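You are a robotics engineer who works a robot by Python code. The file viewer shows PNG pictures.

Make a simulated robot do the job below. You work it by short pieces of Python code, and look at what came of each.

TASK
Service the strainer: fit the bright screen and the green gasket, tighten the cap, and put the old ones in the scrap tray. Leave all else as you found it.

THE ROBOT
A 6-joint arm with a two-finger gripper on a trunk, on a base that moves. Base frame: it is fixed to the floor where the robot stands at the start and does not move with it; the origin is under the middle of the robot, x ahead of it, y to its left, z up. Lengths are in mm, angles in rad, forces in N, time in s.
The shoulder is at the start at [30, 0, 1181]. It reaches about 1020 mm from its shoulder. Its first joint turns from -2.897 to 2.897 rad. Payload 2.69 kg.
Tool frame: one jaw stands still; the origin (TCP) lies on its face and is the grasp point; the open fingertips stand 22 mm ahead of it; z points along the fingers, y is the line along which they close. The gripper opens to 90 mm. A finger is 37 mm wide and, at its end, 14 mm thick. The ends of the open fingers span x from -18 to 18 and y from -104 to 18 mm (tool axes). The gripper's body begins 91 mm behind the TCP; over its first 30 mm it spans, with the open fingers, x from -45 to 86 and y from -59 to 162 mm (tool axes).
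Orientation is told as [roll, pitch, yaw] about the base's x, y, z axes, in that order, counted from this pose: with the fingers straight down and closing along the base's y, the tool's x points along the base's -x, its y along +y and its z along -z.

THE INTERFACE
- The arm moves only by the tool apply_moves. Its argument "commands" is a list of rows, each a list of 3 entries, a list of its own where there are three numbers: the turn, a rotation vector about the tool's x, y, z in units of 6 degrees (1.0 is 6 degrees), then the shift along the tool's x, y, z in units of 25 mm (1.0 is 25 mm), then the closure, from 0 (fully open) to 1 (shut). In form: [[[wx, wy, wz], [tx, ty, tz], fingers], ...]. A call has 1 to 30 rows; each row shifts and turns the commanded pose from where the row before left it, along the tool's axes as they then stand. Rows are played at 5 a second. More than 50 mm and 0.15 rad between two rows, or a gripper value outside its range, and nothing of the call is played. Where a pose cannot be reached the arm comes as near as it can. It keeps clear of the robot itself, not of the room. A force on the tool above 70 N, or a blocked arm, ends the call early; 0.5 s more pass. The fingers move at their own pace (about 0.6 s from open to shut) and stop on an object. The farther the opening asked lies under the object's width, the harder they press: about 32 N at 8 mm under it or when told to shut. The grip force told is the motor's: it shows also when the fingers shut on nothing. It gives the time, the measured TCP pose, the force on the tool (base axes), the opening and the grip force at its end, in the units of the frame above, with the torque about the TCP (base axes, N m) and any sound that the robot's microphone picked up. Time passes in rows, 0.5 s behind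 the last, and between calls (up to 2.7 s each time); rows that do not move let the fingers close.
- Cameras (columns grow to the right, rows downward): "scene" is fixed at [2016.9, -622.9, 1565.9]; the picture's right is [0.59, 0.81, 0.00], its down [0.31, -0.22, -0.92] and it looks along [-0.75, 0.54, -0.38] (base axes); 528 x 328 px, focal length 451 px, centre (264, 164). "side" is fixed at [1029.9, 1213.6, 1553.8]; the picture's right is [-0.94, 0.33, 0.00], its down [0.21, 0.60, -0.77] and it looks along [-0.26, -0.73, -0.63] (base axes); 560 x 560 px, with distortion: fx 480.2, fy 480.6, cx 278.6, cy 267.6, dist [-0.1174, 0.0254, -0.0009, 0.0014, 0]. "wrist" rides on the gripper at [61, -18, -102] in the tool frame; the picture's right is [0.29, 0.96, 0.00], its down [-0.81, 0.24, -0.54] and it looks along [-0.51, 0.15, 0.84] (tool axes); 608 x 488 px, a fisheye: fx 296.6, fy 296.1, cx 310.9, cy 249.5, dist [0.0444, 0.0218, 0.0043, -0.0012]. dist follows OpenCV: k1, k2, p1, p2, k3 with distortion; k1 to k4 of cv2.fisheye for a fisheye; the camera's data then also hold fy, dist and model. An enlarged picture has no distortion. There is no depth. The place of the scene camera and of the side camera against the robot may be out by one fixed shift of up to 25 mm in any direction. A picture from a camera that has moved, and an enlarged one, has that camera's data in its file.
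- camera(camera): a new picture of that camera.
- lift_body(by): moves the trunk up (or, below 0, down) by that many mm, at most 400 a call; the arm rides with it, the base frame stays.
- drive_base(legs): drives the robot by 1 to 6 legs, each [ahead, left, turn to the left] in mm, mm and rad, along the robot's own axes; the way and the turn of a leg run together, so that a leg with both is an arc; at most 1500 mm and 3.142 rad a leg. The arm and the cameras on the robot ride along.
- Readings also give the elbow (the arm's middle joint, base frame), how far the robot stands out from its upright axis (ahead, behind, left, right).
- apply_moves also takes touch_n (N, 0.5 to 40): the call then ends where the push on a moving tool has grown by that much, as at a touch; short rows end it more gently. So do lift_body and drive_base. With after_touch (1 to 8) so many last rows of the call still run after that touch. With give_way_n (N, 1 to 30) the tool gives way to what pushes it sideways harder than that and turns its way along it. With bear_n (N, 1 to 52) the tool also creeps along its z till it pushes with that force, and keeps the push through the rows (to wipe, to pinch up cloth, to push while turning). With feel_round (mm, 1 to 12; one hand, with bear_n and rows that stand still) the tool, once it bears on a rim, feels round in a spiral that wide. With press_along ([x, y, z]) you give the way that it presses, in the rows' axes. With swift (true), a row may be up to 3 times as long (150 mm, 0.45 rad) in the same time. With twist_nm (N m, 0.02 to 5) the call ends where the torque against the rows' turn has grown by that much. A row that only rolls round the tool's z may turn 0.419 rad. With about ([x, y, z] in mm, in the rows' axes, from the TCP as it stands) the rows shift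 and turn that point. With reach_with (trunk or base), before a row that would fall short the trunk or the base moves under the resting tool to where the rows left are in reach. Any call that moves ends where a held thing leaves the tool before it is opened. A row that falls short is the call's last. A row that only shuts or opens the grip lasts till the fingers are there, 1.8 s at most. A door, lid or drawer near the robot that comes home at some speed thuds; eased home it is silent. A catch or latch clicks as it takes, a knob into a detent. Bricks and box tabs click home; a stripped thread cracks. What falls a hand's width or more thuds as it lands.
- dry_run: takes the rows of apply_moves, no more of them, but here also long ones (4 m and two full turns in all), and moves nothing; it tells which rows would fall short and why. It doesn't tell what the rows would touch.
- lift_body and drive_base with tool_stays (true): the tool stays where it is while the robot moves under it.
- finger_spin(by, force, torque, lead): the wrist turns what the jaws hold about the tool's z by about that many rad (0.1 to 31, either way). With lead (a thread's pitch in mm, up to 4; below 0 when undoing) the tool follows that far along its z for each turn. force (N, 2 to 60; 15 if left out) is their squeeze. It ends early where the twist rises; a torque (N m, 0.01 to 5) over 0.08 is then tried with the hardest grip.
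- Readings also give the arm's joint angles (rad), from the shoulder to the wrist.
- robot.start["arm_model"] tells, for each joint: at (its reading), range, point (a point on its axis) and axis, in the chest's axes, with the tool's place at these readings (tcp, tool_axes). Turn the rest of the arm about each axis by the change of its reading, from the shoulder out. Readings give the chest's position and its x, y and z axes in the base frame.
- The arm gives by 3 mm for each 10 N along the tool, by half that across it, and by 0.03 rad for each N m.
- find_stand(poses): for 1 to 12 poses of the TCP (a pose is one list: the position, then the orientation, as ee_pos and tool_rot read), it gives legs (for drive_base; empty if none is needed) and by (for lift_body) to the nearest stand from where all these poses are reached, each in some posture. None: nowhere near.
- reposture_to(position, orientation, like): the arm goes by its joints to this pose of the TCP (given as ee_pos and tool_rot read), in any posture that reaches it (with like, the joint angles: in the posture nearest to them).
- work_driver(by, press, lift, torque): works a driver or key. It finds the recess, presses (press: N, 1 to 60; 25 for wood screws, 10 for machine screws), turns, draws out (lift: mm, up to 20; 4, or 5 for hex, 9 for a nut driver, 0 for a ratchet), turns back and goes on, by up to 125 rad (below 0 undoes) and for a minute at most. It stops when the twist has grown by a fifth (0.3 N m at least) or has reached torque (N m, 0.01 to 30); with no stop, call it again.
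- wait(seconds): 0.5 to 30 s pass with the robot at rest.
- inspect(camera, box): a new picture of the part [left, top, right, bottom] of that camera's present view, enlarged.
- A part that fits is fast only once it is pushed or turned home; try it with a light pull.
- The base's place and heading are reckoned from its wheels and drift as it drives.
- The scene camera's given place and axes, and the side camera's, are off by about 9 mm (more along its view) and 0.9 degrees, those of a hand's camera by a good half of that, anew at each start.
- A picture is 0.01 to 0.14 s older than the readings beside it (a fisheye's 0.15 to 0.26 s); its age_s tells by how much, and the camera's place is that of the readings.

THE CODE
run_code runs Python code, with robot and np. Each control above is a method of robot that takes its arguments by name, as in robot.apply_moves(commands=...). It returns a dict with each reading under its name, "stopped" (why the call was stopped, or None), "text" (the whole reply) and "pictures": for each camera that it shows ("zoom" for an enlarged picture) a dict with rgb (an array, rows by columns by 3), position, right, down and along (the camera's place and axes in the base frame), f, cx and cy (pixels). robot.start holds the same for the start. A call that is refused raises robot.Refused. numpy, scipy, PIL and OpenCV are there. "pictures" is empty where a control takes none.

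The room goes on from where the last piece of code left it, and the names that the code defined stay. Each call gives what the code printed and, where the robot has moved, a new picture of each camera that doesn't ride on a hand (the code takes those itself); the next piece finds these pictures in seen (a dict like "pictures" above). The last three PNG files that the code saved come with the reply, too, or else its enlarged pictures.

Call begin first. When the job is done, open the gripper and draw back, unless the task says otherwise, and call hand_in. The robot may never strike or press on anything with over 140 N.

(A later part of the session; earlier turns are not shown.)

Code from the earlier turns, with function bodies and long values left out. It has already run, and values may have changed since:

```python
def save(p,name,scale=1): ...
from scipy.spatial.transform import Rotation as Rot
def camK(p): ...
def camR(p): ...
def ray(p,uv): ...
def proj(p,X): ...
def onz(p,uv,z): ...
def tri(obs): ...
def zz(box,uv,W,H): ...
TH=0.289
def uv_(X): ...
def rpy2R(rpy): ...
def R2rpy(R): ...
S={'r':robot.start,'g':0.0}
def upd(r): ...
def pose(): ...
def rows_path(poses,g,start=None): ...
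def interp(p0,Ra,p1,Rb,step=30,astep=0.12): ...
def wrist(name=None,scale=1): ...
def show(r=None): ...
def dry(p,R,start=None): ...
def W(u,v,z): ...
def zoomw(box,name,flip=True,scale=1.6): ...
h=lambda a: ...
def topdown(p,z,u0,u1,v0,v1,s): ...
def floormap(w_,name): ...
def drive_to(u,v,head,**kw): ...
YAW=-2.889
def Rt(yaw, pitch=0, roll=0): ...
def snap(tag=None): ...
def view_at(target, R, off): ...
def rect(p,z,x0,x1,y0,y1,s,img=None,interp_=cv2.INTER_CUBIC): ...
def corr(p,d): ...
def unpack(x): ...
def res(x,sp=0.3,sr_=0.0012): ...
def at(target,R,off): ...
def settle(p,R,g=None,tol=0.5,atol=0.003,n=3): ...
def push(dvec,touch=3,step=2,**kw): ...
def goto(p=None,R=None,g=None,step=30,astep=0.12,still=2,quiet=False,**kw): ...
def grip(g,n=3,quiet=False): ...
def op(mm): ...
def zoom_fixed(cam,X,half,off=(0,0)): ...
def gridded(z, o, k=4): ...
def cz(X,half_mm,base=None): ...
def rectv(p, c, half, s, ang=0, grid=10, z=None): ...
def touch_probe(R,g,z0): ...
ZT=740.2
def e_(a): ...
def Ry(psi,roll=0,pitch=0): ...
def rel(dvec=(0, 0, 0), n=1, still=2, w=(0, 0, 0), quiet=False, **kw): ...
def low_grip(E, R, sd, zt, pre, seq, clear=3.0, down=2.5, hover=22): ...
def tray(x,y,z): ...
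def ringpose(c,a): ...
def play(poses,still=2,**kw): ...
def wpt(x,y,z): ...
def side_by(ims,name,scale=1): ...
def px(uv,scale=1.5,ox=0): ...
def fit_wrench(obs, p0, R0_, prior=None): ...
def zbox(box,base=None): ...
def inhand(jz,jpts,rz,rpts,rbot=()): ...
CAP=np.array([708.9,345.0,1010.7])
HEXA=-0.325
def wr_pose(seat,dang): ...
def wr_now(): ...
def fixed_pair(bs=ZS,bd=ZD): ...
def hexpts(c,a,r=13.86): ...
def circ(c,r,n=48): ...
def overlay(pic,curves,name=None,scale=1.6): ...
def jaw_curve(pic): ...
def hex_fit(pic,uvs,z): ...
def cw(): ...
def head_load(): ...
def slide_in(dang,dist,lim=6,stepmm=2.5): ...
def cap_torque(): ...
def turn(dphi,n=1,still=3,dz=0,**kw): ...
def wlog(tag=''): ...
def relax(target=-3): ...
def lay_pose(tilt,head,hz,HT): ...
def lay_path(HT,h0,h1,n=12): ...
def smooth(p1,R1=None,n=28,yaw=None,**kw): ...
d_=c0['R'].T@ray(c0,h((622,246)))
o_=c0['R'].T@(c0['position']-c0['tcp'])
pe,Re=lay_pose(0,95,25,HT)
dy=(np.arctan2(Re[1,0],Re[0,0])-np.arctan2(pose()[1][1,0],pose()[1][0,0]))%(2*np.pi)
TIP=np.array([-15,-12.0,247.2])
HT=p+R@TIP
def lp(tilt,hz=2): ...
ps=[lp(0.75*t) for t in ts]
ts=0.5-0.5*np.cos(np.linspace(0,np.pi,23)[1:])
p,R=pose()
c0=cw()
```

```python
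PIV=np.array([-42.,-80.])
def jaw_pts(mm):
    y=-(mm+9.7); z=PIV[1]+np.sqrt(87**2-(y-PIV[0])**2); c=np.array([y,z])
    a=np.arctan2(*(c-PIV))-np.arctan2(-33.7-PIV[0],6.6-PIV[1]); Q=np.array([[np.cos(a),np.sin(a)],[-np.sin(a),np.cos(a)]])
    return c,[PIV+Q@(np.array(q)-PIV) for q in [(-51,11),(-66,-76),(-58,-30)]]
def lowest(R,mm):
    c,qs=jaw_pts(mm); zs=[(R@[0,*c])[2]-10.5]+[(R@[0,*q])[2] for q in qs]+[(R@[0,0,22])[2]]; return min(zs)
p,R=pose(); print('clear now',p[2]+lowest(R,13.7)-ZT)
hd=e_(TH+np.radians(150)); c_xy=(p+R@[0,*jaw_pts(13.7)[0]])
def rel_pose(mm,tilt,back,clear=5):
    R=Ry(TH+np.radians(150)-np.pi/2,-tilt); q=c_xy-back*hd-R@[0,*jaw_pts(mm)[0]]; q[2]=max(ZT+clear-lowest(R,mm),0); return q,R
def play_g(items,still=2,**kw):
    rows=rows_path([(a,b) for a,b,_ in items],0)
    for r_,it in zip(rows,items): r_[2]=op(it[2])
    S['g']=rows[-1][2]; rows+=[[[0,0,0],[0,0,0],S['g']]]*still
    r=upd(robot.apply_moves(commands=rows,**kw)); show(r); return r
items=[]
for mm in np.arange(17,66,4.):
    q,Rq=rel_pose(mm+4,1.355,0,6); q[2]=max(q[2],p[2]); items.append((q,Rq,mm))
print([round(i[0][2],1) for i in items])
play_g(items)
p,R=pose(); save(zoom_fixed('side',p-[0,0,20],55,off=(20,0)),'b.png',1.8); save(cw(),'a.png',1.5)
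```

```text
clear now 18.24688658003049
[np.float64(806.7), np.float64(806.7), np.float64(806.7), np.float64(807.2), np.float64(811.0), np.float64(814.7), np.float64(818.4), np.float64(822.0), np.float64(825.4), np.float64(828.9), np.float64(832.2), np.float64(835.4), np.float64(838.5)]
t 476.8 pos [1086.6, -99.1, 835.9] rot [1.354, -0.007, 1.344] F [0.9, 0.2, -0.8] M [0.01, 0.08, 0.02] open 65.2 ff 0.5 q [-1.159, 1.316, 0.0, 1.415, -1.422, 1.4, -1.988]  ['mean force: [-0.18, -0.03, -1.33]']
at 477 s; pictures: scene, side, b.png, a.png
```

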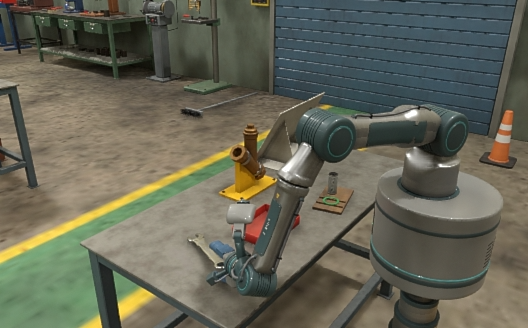

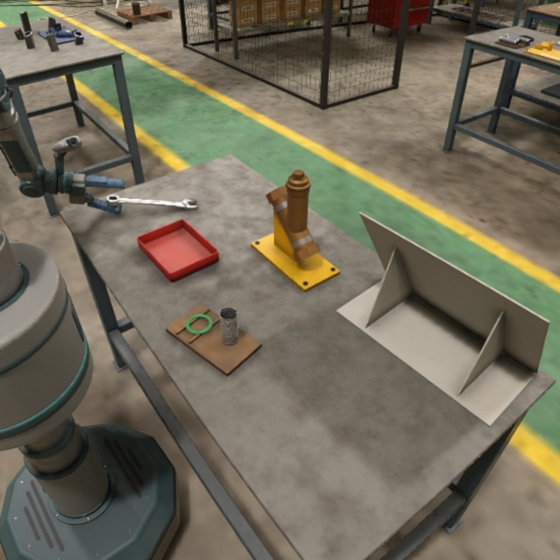

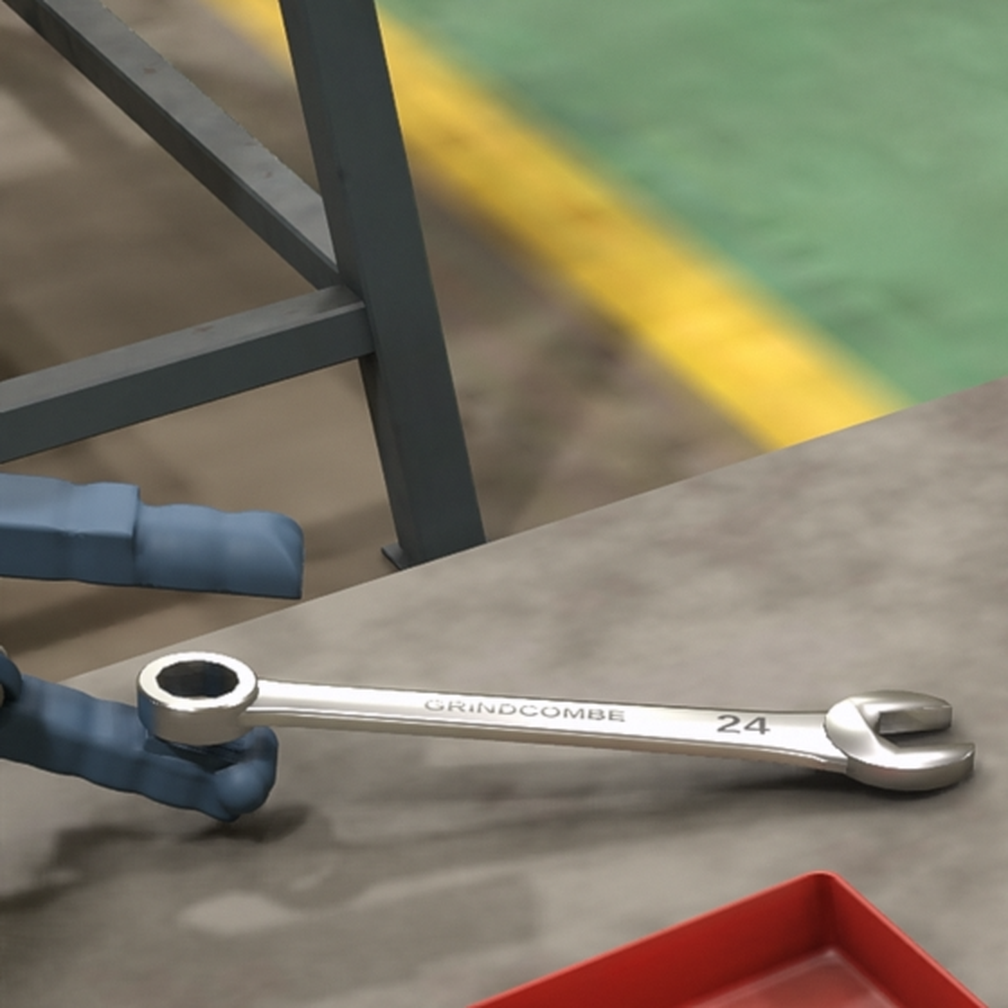

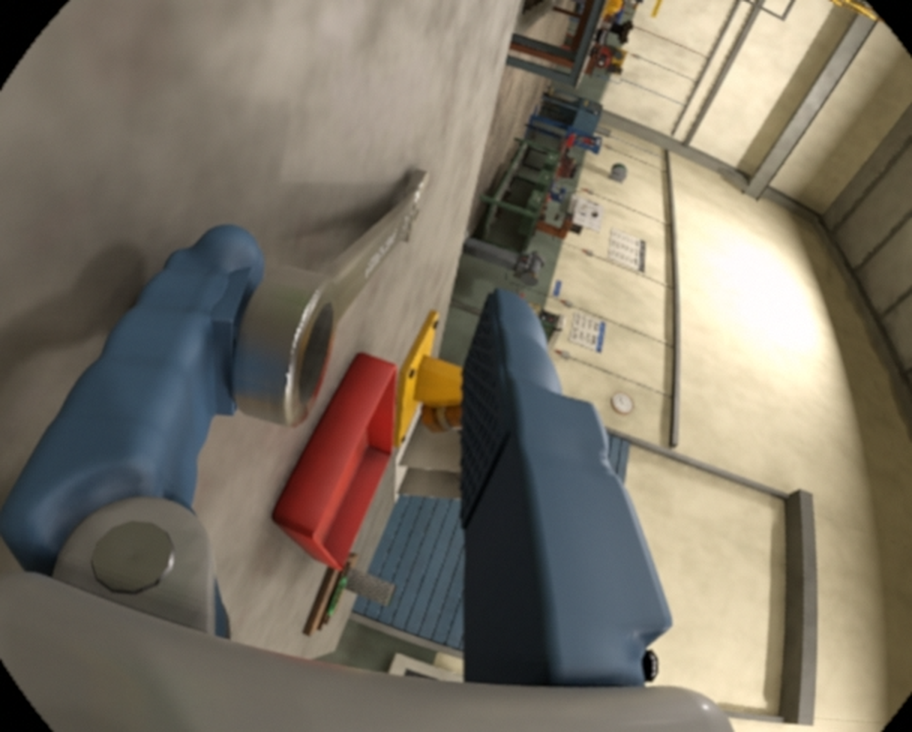

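```python
items=[]
for t in np.linspace(0,1,29)[1:]:
    mm=min(90,65+25*t*3); tilt=1.355-0.5*np.clip((t-0.2)/0.8,0,1); q,Rq=rel_pose(min(90,mm+2),tilt,45*t,4); items.append((q,Rq,mm))
print(robot.dry_run(commands=rows_path([(a,b) for a,b,_ in items],0))['text'])
play_g(items)
p,R=pose(); save(zoom_fixed('side',p-[0,0,60],55,off=(20,0)),'b.png',1.8); save(cw(),'a.png',1.5)
```

```text
every row is in reach
t 482.9 pos [1080.6, -94.2, 818.6] rot [0.857, 0.002, 1.332] F [0.0, 0.2, -1.8] M [0.04, 0.14, 0.01] open 89.9 ff 0.3 q [-1.056, 1.121, 0.0, 1.552, -1.218, 0.935, -2.161]  ['mean force: [-0.42, 0.28, -1.27]']
at 483 s; pictures: scene, side, b.png, a.png
```

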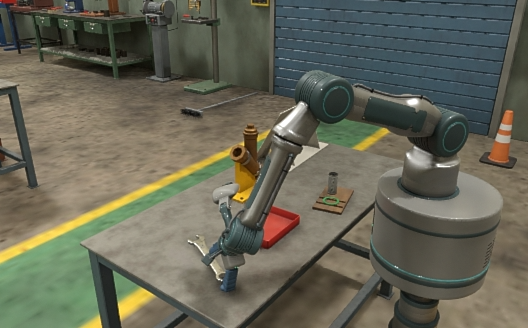

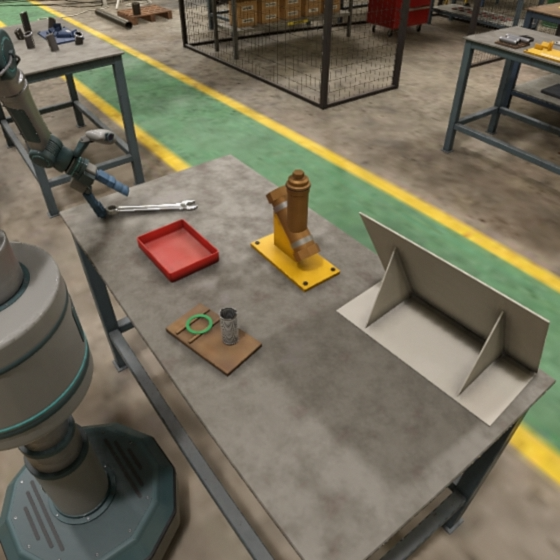

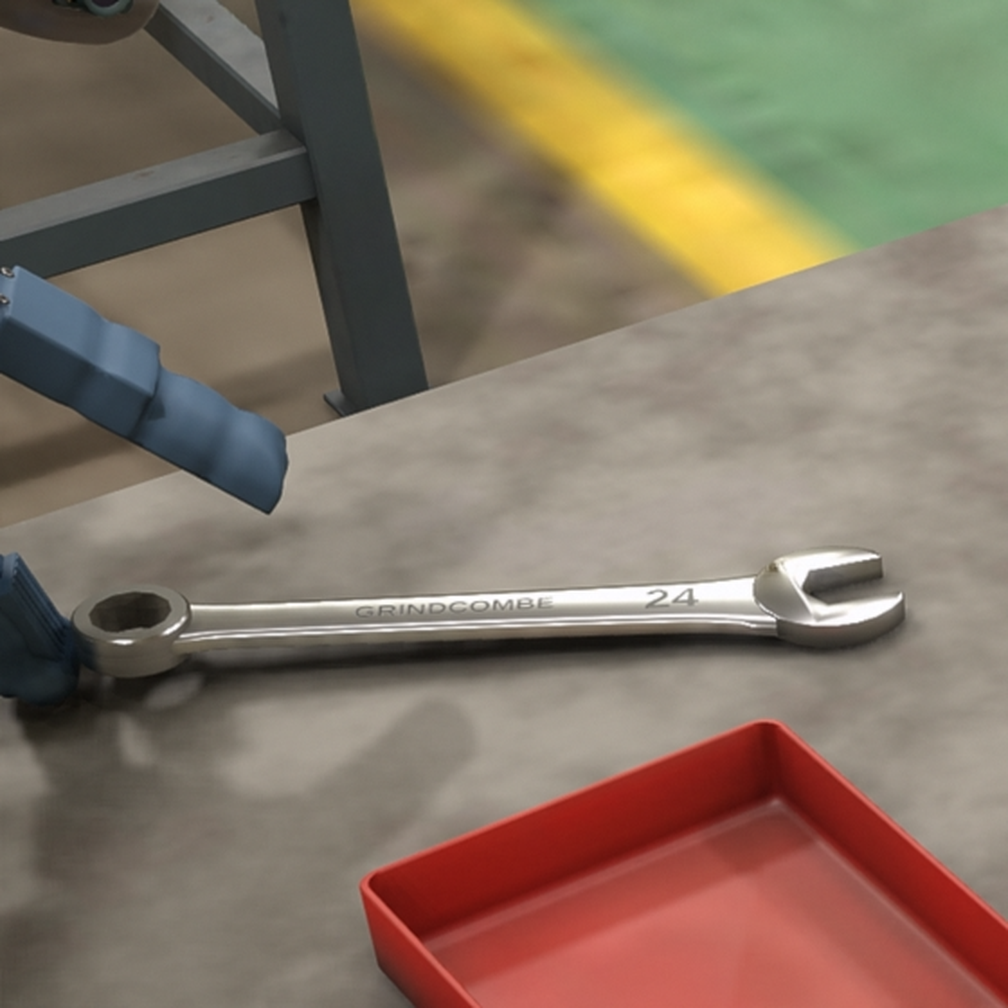

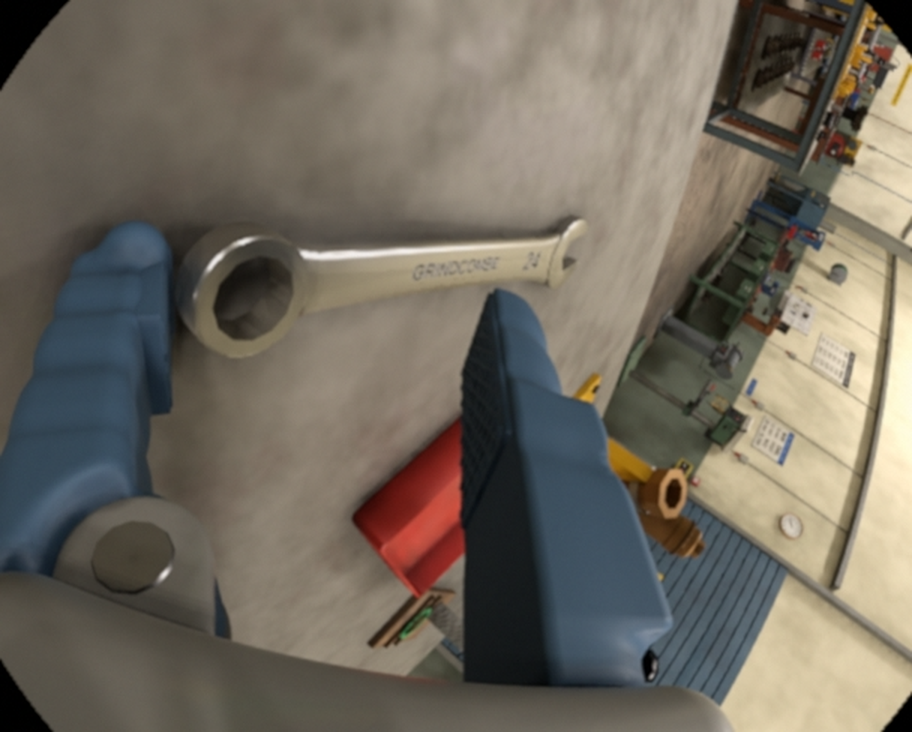

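```python
rel(-22*hd,11,still=3)
rel([0,0,70],5)
p,R=pose()
ps=[]
for t in np.linspace(0,1,13)[1:]:
    tilt=0.857*(1-t); head=150-70*t; Rq=Ry(TH+np.radians(head)-np.pi/2,-tilt); ps.append((p+(W(980,-330,930)-p)*t,Rq))
print(robot.dry_run(commands=rows_path(ps,0))['text']); play(ps)
g1=cw(); save(g1,'a.png',1.5)
smooth(W(950,-100,1080),n=20,yaw=-3.0)
```

```text
t 485.8 pos [1100.2, -100.4, 820.0] rot [0.859, 0.001, 1.331] F [-1.0, 0.4, -1.8] M [0.03, 0.13, -0.01] open 89.6 ff 0.1 q [-1.093, 1.122, 0.0, 1.546, -1.189, 0.955, -2.157]  ['mean force: [-0.33, 0.33, -1.41]']
t 487.3 pos [1099.7, -100.3, 889.4] rot [0.854, 0.001, 1.331] F [-0.6, -0.1, -1.1] M [0.01, 0.03, -0.01] open 89.6 ff 0.0 q [-1.089, 0.977, 0.0, 1.616, -1.141, 0.979, -2.244]  ['mean force: [0.05, 0.25, 0.55]']
every row is in reach
t 490.3 pos [1035.2, -39.0, 930.9] rot [0.001, 0.003, 0.116] F [0.0, 0.2, -0.7] M [0.03, 0.0, -0.01] open 89.6 ff 0.0 q [-0.649, 0.773, 0.0, 1.607, -0.002, 0.756, -2.356]  ['mean force: [-0.15, 0.02, -0.37]']
Traceback (most recent call last):
  File "code71", line 10, in <module>
    smooth(W(950,-100,1080),n=20,yaw=-3.0)
    ~~~~~~^^^^^^^^^^^^^^^^^^^^^^^^^^^^^^^^
  File "code65", line 7, in smooth
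    return play([(p0+(np.array(p1)-p0)*t,Rot.from_rotvec(w*t).as_matrix()@Ra) for t in ts],**kw)
  File "code42", line 11, in play
    r=upd(robot.apply_moves(commands=rows[i:i+30],**kw))
          ~~~~~~~~~~~~~~~~~^^^^^^^^^^^^^^^^^^^^^^^^^^^^
Refused: row 5 steps farther than a row can; nothing moved
at 490 s; pictures: scene, side, a.png
```

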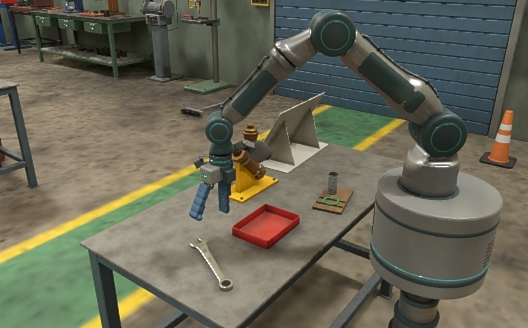

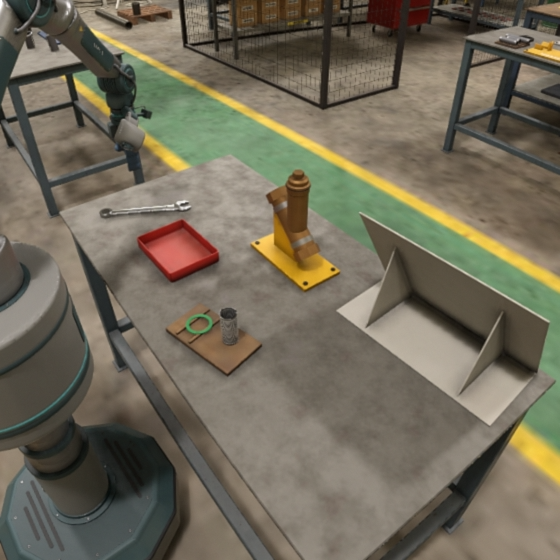

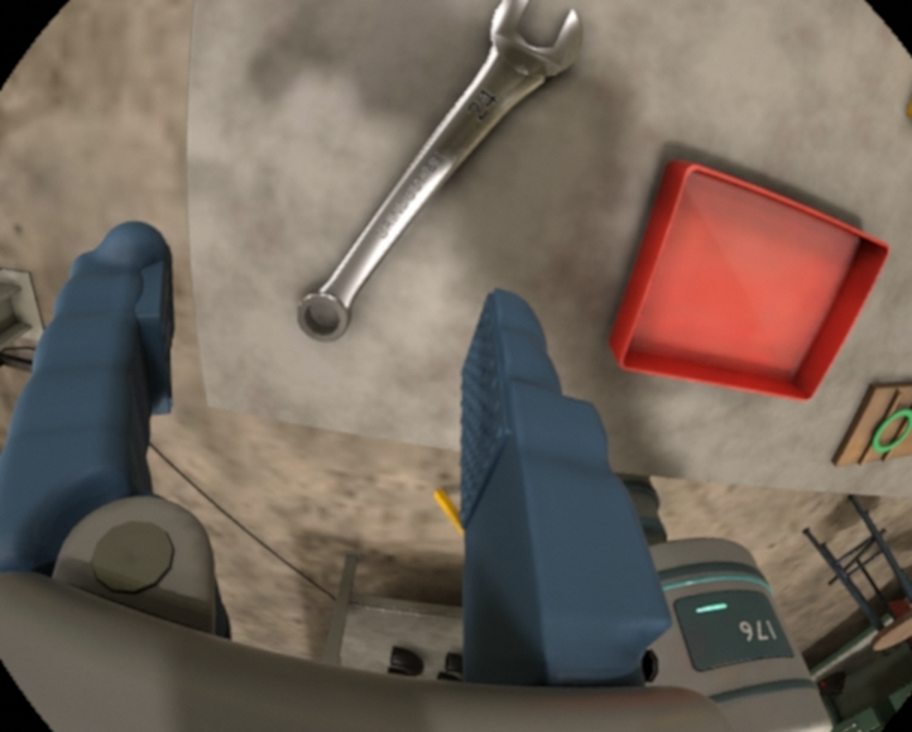

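```python
def yaw_now():
    R=pose()[1]; a=np.arctan2(-R[1,0],-R[0,0])-YAW
    j=S['r']['joint angles']; est=-(j[6]+j[0]+j[4]*np.cos(j[5])); return a+2*np.pi*np.round((est-a)/(2*np.pi))
def go_yaw(p1,rel_yaw,roll=0,step=30,astep=0.12,g=None,**kw):
    # straight line, with the yaw unwrapped
    if g is not None: S['g']=g
    p0,Ra=pose(); y0=yaw_now(); w0=Rot.from_matrix(Rt(y0).T@Ra).as_rotvec(); w1=np.array([roll,0,0])
    n=int(max(1,np.ceil(np.linalg.norm(np.array(p1)-p0)/step),np.ceil(np.hypot(rel_yaw-y0,np.linalg.norm(w1-w0))/astep)))
    return play([(p0+(np.array(p1)-p0)*t,Rt(y0+(rel_yaw-y0)*t)@Rot.from_rotvec(w0+(w1-w0)*t).as_matrix()) for t in np.linspace(0,1,n+1)[1:]],**kw)
print(yaw_now())
go_yaw(W(950,-100,1090),0.5)
TD=0.16
def cap_pose(rel_yaw,dz=0,clear=0,C=None):
    C=CAP if C is None else C
    R=Rt(rel_yaw,0,-TD); yh=Rt(rel_yaw)[:,1]
    return at(C+[0,0,-18.6+dz]+(24.5+clear)*yh,R,(0,0,22-9.6/np.cos(TD))),R
p1,R1=cap_pose(-2.6,60,4); go_yaw(p1,-2.6,-TD,g=op(60))
p1,R1=cap_pose(-2.6,14,4); goto(p1,R1,step=10); settle(p1,R1,n=1)
c0=cw(); overlay(c0,[(hexpts(CAP,HEXA+0.98),True,(0,255,0)),(circ(CAP-[0,0,18.6],24.5),True,(0,255,255)),(circ(CAP-[0,0,35.2],30.5),True,(0,255,255))],'a.png',2); fixed_pair()
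```

```text
3.005
t 495.2 pos [940.1, 175.4, 1089.6] rot [0.006, 0.002, -2.386] F [-0.2, -0.2, -0.1] M [0.01, 0.0, 0.01] open 89.6 ff 0.0 q [-0.246, 0.419, 0.0, 1.749, 0.009, 0.974, -0.262]  ['mean force: [0.09, 0.52, 0.21]']
t 501.7 pos [687.9, 363.1, 1065.7] rot [0.164, 0.003, 0.794] F [0.0, 1.0, -0.7] M [0.0, 0.03, -0.02] open 59.4 ff 0.1 q [0.115, 0.841, 0.0, 1.073, -0.141, 1.122, 2.541]  ['mean force: [-0.25, -0.08, 0.04]']
t 503.1 pos [688.9, 365.4, 1019.0] rot [0.161, 0.0, 0.791] F [-0.9, -0.8, 1.1] M [0.02, -0.01, 0.03] open 59.4 ff 0.0 q [0.117, 0.883, 0.0, 1.129, -0.148, 1.031, 2.555]  ['mean force: [-0.32, 0.12, 0.06]']
at 504 s; pictures: scene, side, a.png, b.png, c.png
```

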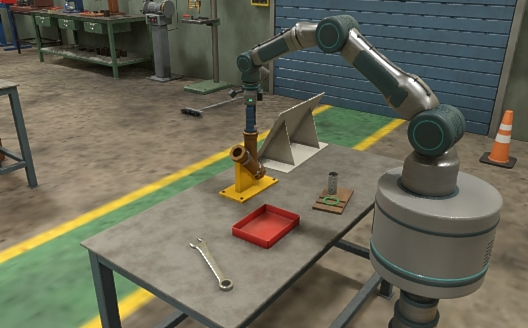

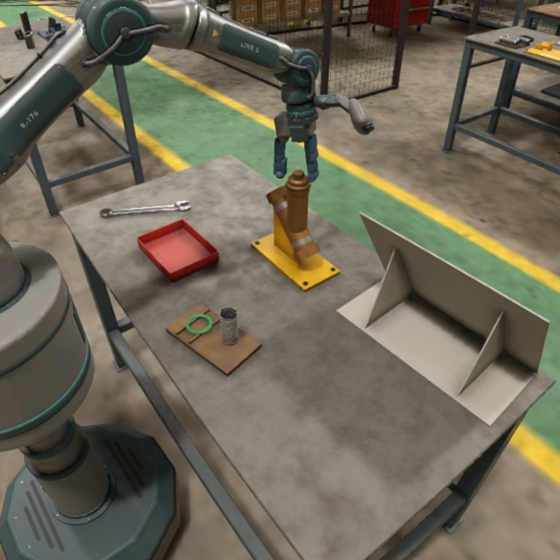

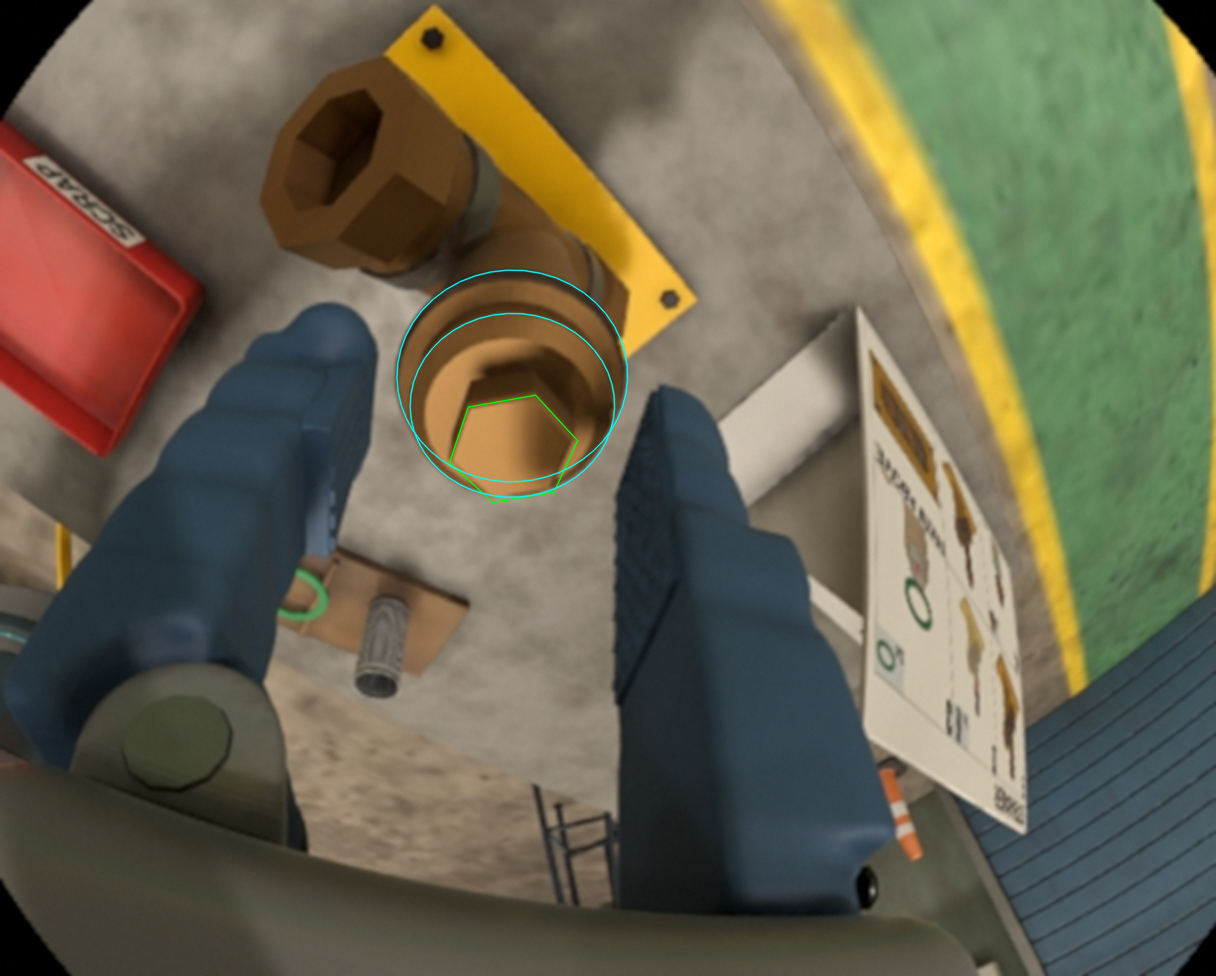

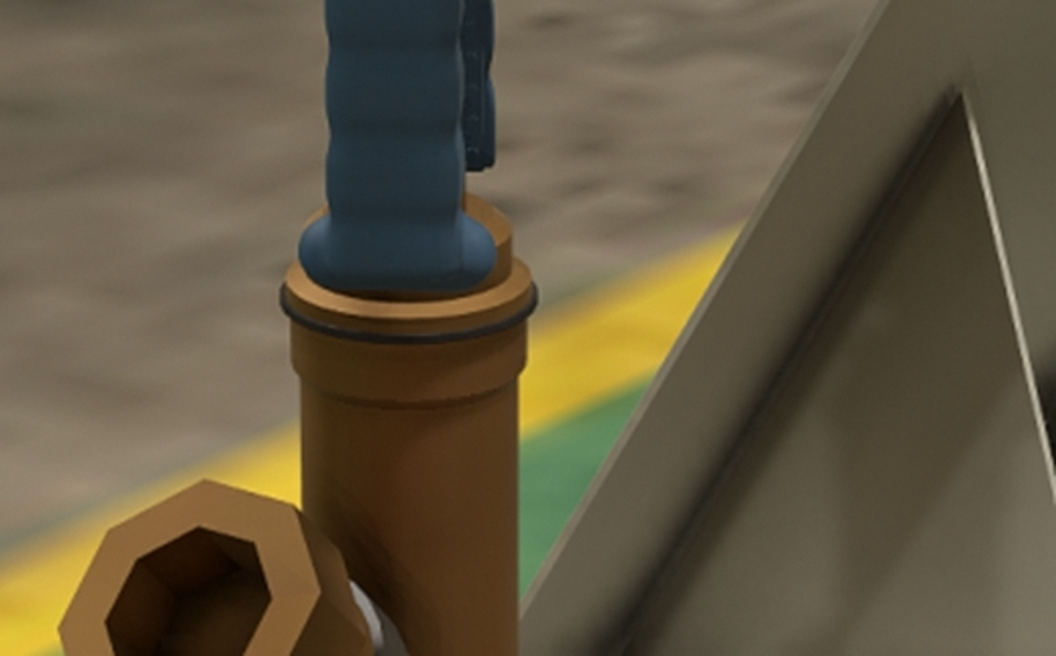

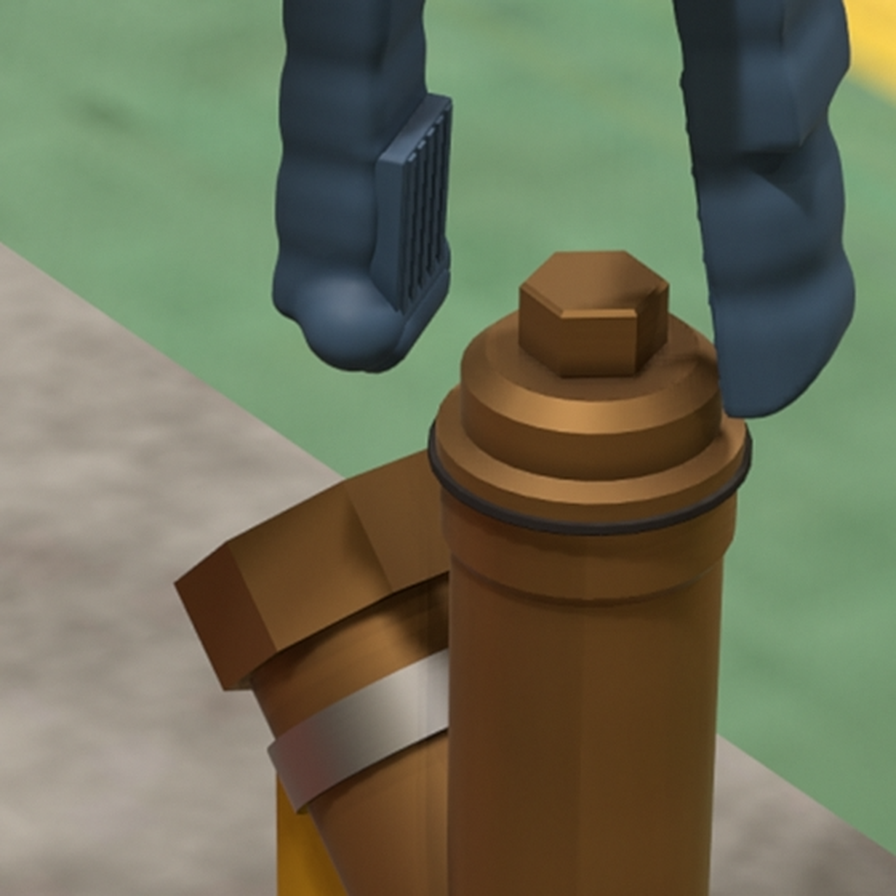

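```python
def cap_off(C=None):
    C=CAP if C is None else C
    p,R=pose(); y=yaw_now(); Rf=Rt(y); q=p+R@[0,0,22-9.6/np.cos(TD)]-(C+[0,0,-18.6]); return np.array([q@Rf[:,0],q@Rf[:,1]-24.5,q[2]])
yh=Rt(-2.6)[:,1]
rel(-2*yh,1,quiet=True)
r=push([0,0,-14.5],touch=3,step=1); upd(robot.wait(seconds=0.5)); print(cap_off())
r=push(-yh*4,touch=2,step=0.5); upd(robot.wait(seconds=0.5)); print(cap_off())
for mm in (54,50,46.5,43): grip(op(mm),3)
print(cap_off())
c0=cw(); save(c0,'a.png',2); fixed_pair()
```

```text
t 508.1 pos [693.7, 361.8, 1002.0] rot [0.163, 0.0, 0.793] F [0.2, -0.2, 1.7] M [-0.02, -0.01, -0.01] open 59.4 ff 0.0 q [0.11, 0.888, 0.0, 1.159, -0.152, 0.997, 2.567] STOP: stopped in row 15: the force on the tool changed by as much as was asked; the commanded pose now lies on the row's line, as far along as the tool got ["stopped in row 15: the force on the tool changed by as much as was asked; the commanded pose now lies on the row's line, as far along as the tool got"]
[-1.278 -0.031 -2.213]
t 509.7 pos [693.8, 360.3, 1004.4] rot [0.161, -0.002, 0.792] F [-0.6, 0.7, 1.1] M [0.02, 0.03, 0.02] open 59.4 ff 0.0 q [0.112, 0.887, 0.0, 1.161, -0.152, 0.997, 2.567] STOP: stopped in row 3: the force on the tool changed by as much as was asked; the commanded pose now lies on the row's line, as far along as the tool got ["stopped in row 3: the force on the tool changed by as much as was asked; the commanded pose now lies on the row's line, as far along as the tool got"]
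[-0.    -1.036  0.183]
t 511.2 pos [693.9, 360.2, 1004.4] rot [0.164, 0.003, 0.793] F [-1.1, 0.4, 1.6] M [0.01, 0.05, -0.01] open 53.8 ff 0.0 q [0.11, 0.887, 0.0, 1.162, -0.152, 0.995, 2.567]  ['mean force: [-1.78, 1.04, 1.14]']
t 512.0 pos [693.5, 361.5, 1005.3] rot [0.146, 0.0, 0.799] F [-1.2, 1.5, 4.8] M [-0.22, -0.22, -0.03] open 50.1 ff 0.2 q [0.113, 0.89, 0.0, 1.147, -0.136, 1.014, 2.55]  ['mean force: [-1.5, 1.09, 3.69]']
t 513.0 pos [693.4, 361.9, 1006.8] rot [0.144, 0.001, 0.799] F [-0.4, 0.6, 6.2] M [-0.21, -0.17, -0.04] open 48.4 ff 7.5 q [0.115, 0.89, 0.0, 1.145, -0.134, 1.016, 2.548]  ['mean force: [-1.1, 0.67, 5.98]']
t 514.0 pos [693.5, 361.8, 1006.8] rot [0.144, 0.001, 0.796] F [-1.3, 0.6, 5.8] M [-0.19, -0.2, 0.0] open 48.3 ff 18.0 q [0.115, 0.89, 0.0, 1.147, -0.134, 1.014, 2.548]  ['mean force: [-1.33, 0.73, 5.66]']
[-1.219  0.019  2.551]
at 514 s; pictures: scene, side, a.png, b.png, c.png
```

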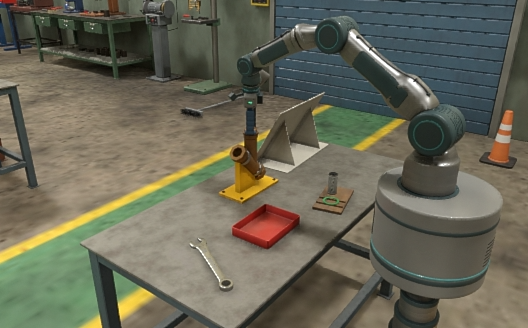

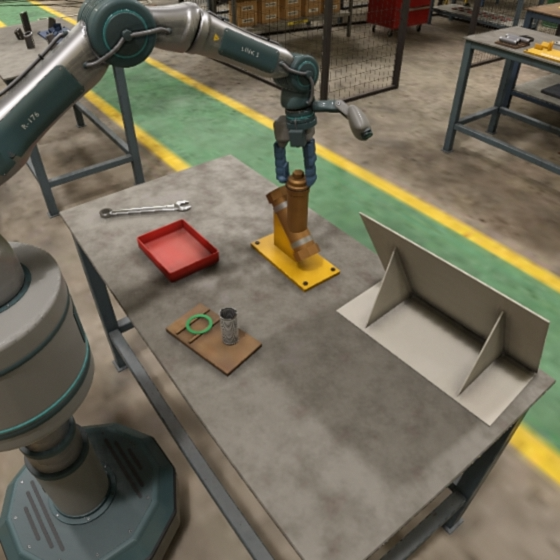

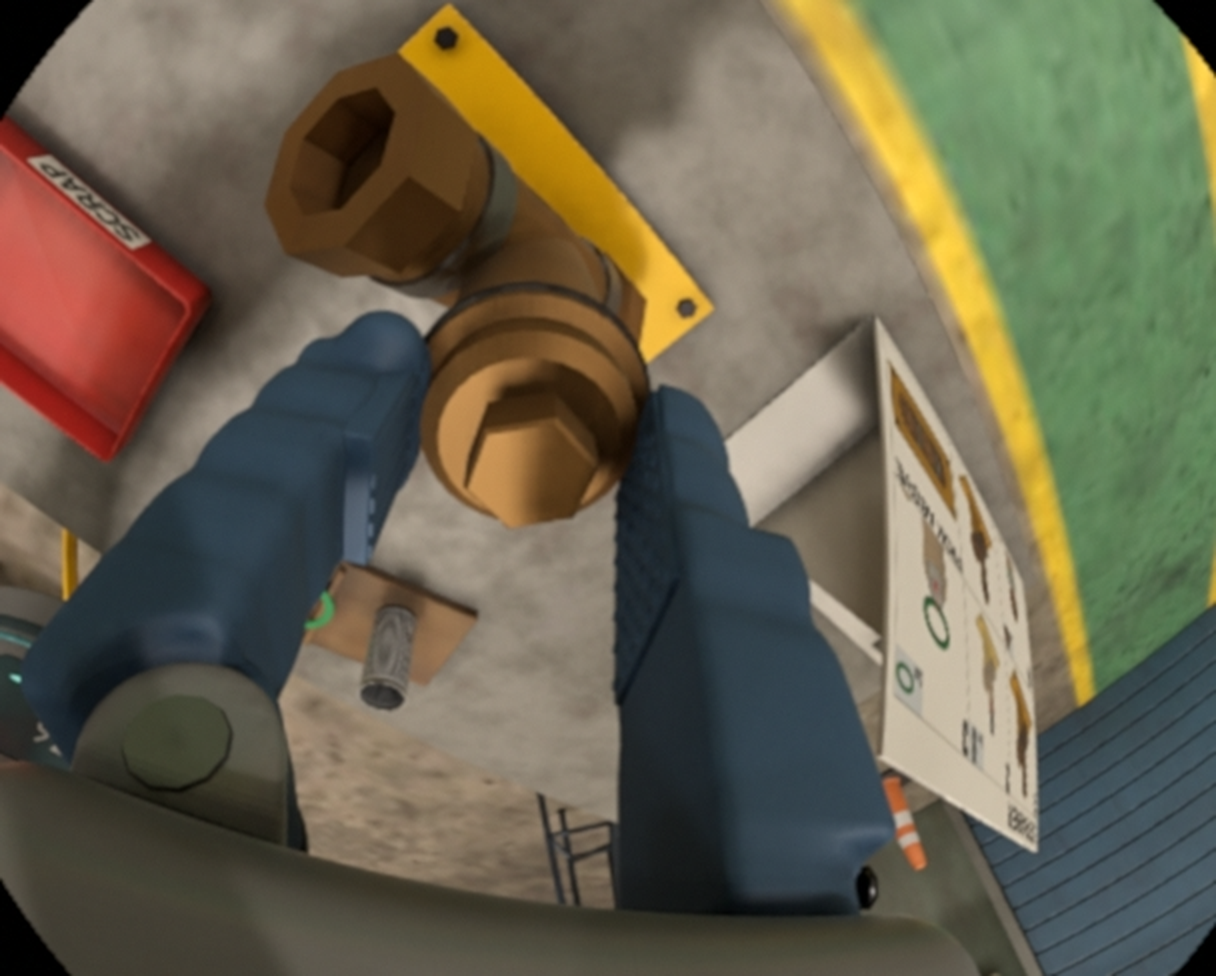

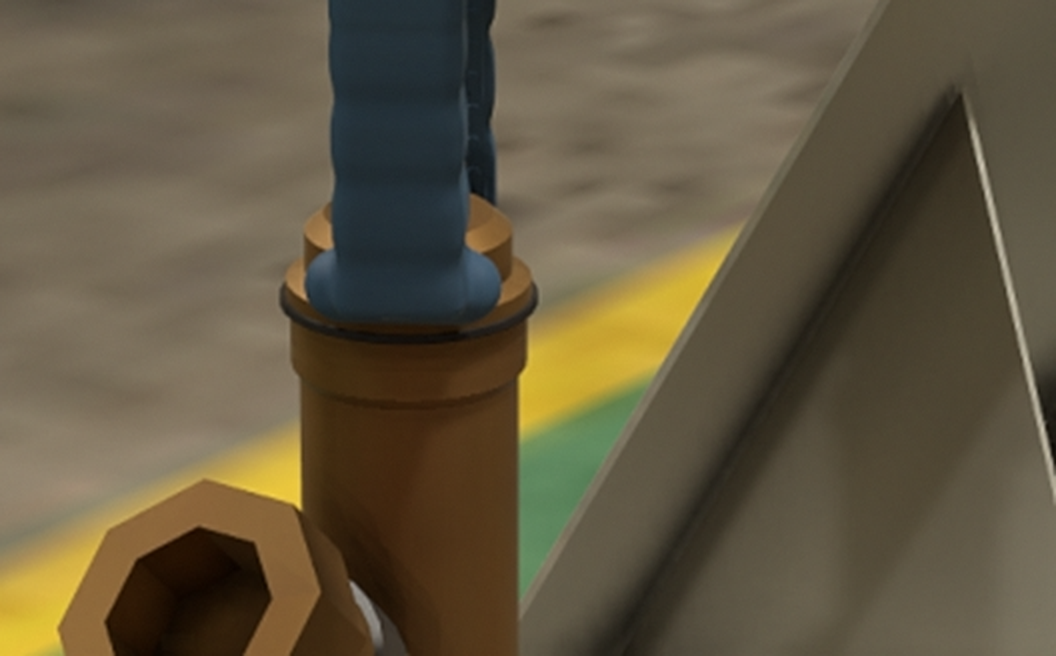

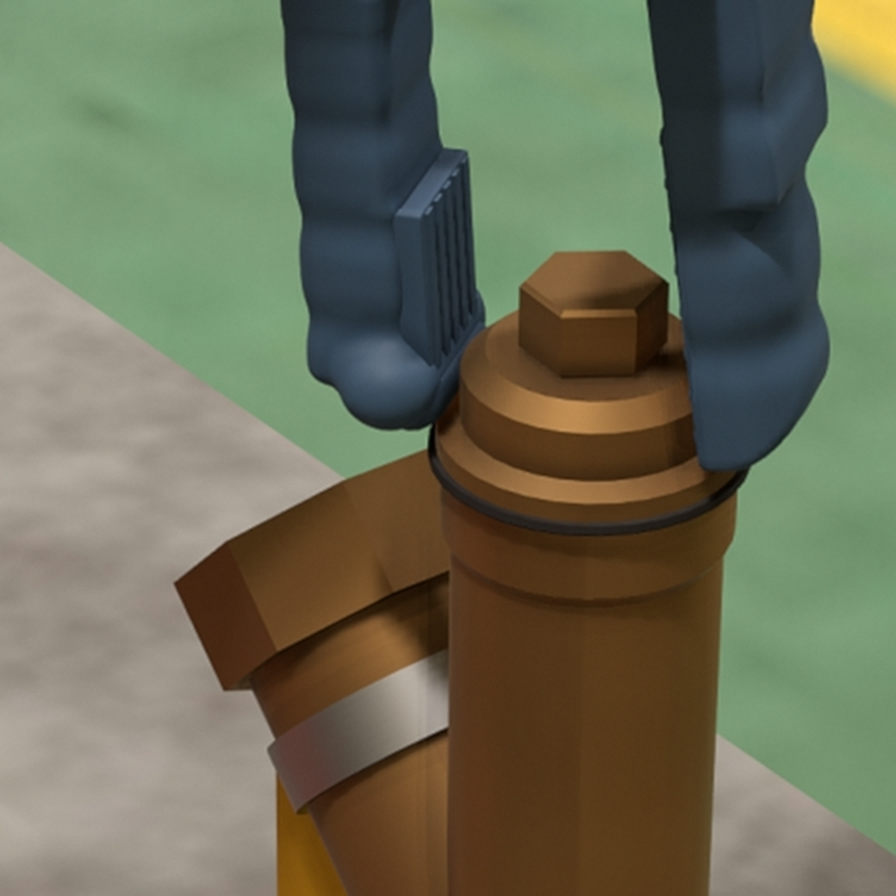

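```python
def ease(target=(0,0,0),gain=0.8,mom=True,Mt=None):
    r=S['r']; p,R=pose(); F=np.array(r.get('mean force',r['ft_force']))-np.array(target,float)
    dv=np.clip(F*[0.15,0.15,0.3]*gain,-1.5,1.5); w=np.zeros(3)
    if mom:
        Mo=np.array(r['moment'])-np.cross((R@AX)/1000,np.array(target,float)); w=np.clip(Mo*0.03*gain*0.7,-0.01,0.01); w[2]=0
    return rel(dv,1,still=2,w=w,quiet=True)
def spin(dphi,n,dz=0,still=2,**kw):
    p,R=pose(); zt=ZAX if ZAX is not None else R.T@[0,0,1.]
    w=zt*dphi/n/np.radians(6); t=zt*dz/n/25
    return upd(robot.apply_moves(commands=[[list(w),list(t),S['g']]]*n+[[[0,0,0],[0,0,0],S['g']]]*still,about=[float(a) for a in AX],**kw))
def clog(tag=''):
    r=S['r']; p,R=pose(); F=np.array(r.get('mean force',r['ft_force'])); a=p+R@AX; Mo=np.array(r['moment'])-np.cross((R@AX)/1000,F)
    up=R@(ZAX if ZAX is not None else [0,0,-1])
    print(tag,'yaw %.2f'%yaw_now(),'ax',(a-CAP).round(1),'lean',up[:2].round(3),'F',F.round(1),'M',Mo.round(2),'open',r['opening'],r['finger_force'],'q6',r['joint angles'][6],r['stopped'] or '',[l for l in r['text'].split('\n') if 'sound' in l or 'reach' in l] or '')
    return Mo[2]
p,R=pose(); AX=R.T@(CAP+[0,0,-20]-p); AX[0]=0.5; print(AX)
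ZAX=Rot.from_rotvec([-0.146,0,0]).as_matrix().T@np.array([0,0,-1.]); print(ZAX,R.T@[0,0,1.])
for i in range(3): ease(); clog()
for i in range(10):
    spin(0.5,5,dz=0.16); clog()
    if S['r']['stopped'] or S['r']['joint angles'][6]<-2.35: break
    ease((0,0,-1.5))
c0=cw(); save(c0,'a.png',2); fixed_pair()
```

```text
[  0.5   -24.832  12.669]
[ 0.     0.145 -0.989] [ 0.001  0.144 -0.99 ]
 yaw -2.60 ax [  0.5   0.5 -20. ] lean [-0.002  0.001] F [1.8 0.6 4.1] M [-0.07 -0.05 -0.07] open 48.3 18.1 q6 2.55  
 yaw -2.60 ax [  0.5   0.5 -20. ] lean [-0.002  0.001] F [2.1 0.7 3.3] M [-0.13 -0.2  -0.04] open 48.3 17.6 q6 2.55  
 yaw -2.60 ax [  0.4   0.5 -20. ] lean [-0.001  0.001] F [ 2.1 -1.1  1. ] M [ 0.06  0.05 -0.06] open 48.3 17.7 q6 2.548  
 yaw -2.09 ax [  1.4   1.  -20.3] lean [-0.005 -0.004] F [2.  2.2 1.9] M [ 0.05  0.25 -0.09] open 48.3 18.1 q6 2.009  
 yaw -1.59 ax [  0.5   0.2 -19.9] lean [-0.004 -0.002] F [-0.5  2.7  1.5] M [ 0.02 -0.04 -0.11] open 48.3 17.9 q6 1.454  
 yaw -1.09 ax [ -0.9   2.  -20.1] lean [-0.003 -0.003] F [1.5 1.  0.5] M [ 0.01  0.05 -0.02] open 48.3 17.4 q6 0.908  
 yaw -0.59 ax [ -0.4   1.3 -19.4] lean [ 0.004 -0.003] F [-5.2 -0.1 -4.9] M [ 0.16  0.01 -0.04] open 48.3 17.8 q6 0.379  
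 yaw -0.09 ax [ -0.6   0.6 -19.4] lean [-0.005 -0.003] F [-2.2  1.1 -1.8] M [-0.14 -0.04 -0.03] open 48.3 18.1 q6 -0.117  
 yaw 0.40 ax [ -0.4   0.6 -18.5] lean [0.004 0.001] F [-0.7 -2.2 -2.1] M [ 0.02  0.04 -0.05] open 48.3 17.7 q6 -0.595  
 yaw 0.90 ax [ -1.3  -0.4 -19.2] lean [0.003 0.001] F [-3.5 -3.1  0.4] M [ 0.03 -0.03 -0.07] open 48.3 17.7 q6 -1.068  
 yaw 1.41 ax [ -0.1  -0.7 -19.5] lean [ 0.002 -0.002] F [ 2.4 -1.7  0.3] M [ 0.06 -0.19 -0.06] open 48.3 17.4 q6 -1.534  
 yaw 1.90 ax [ -0.7  -0.7 -17.9] lean [-0.005 -0.002] F [ 4.3 -0.6  0.7] M [-0.13  0.16 -0.09] open 47.5 17.6 q6 -2.0  
 yaw 2.41 ax [  0.2  -0.3 -17.3] lean [ 0.002 -0.003] F [ 0.7 -2.5  0.2] M [ 0.2  -0.08 -0.03] open 47.8 17.5 q6 -2.47
at 538 s; pictures: scene, side, a.png, b.png, c.png
```

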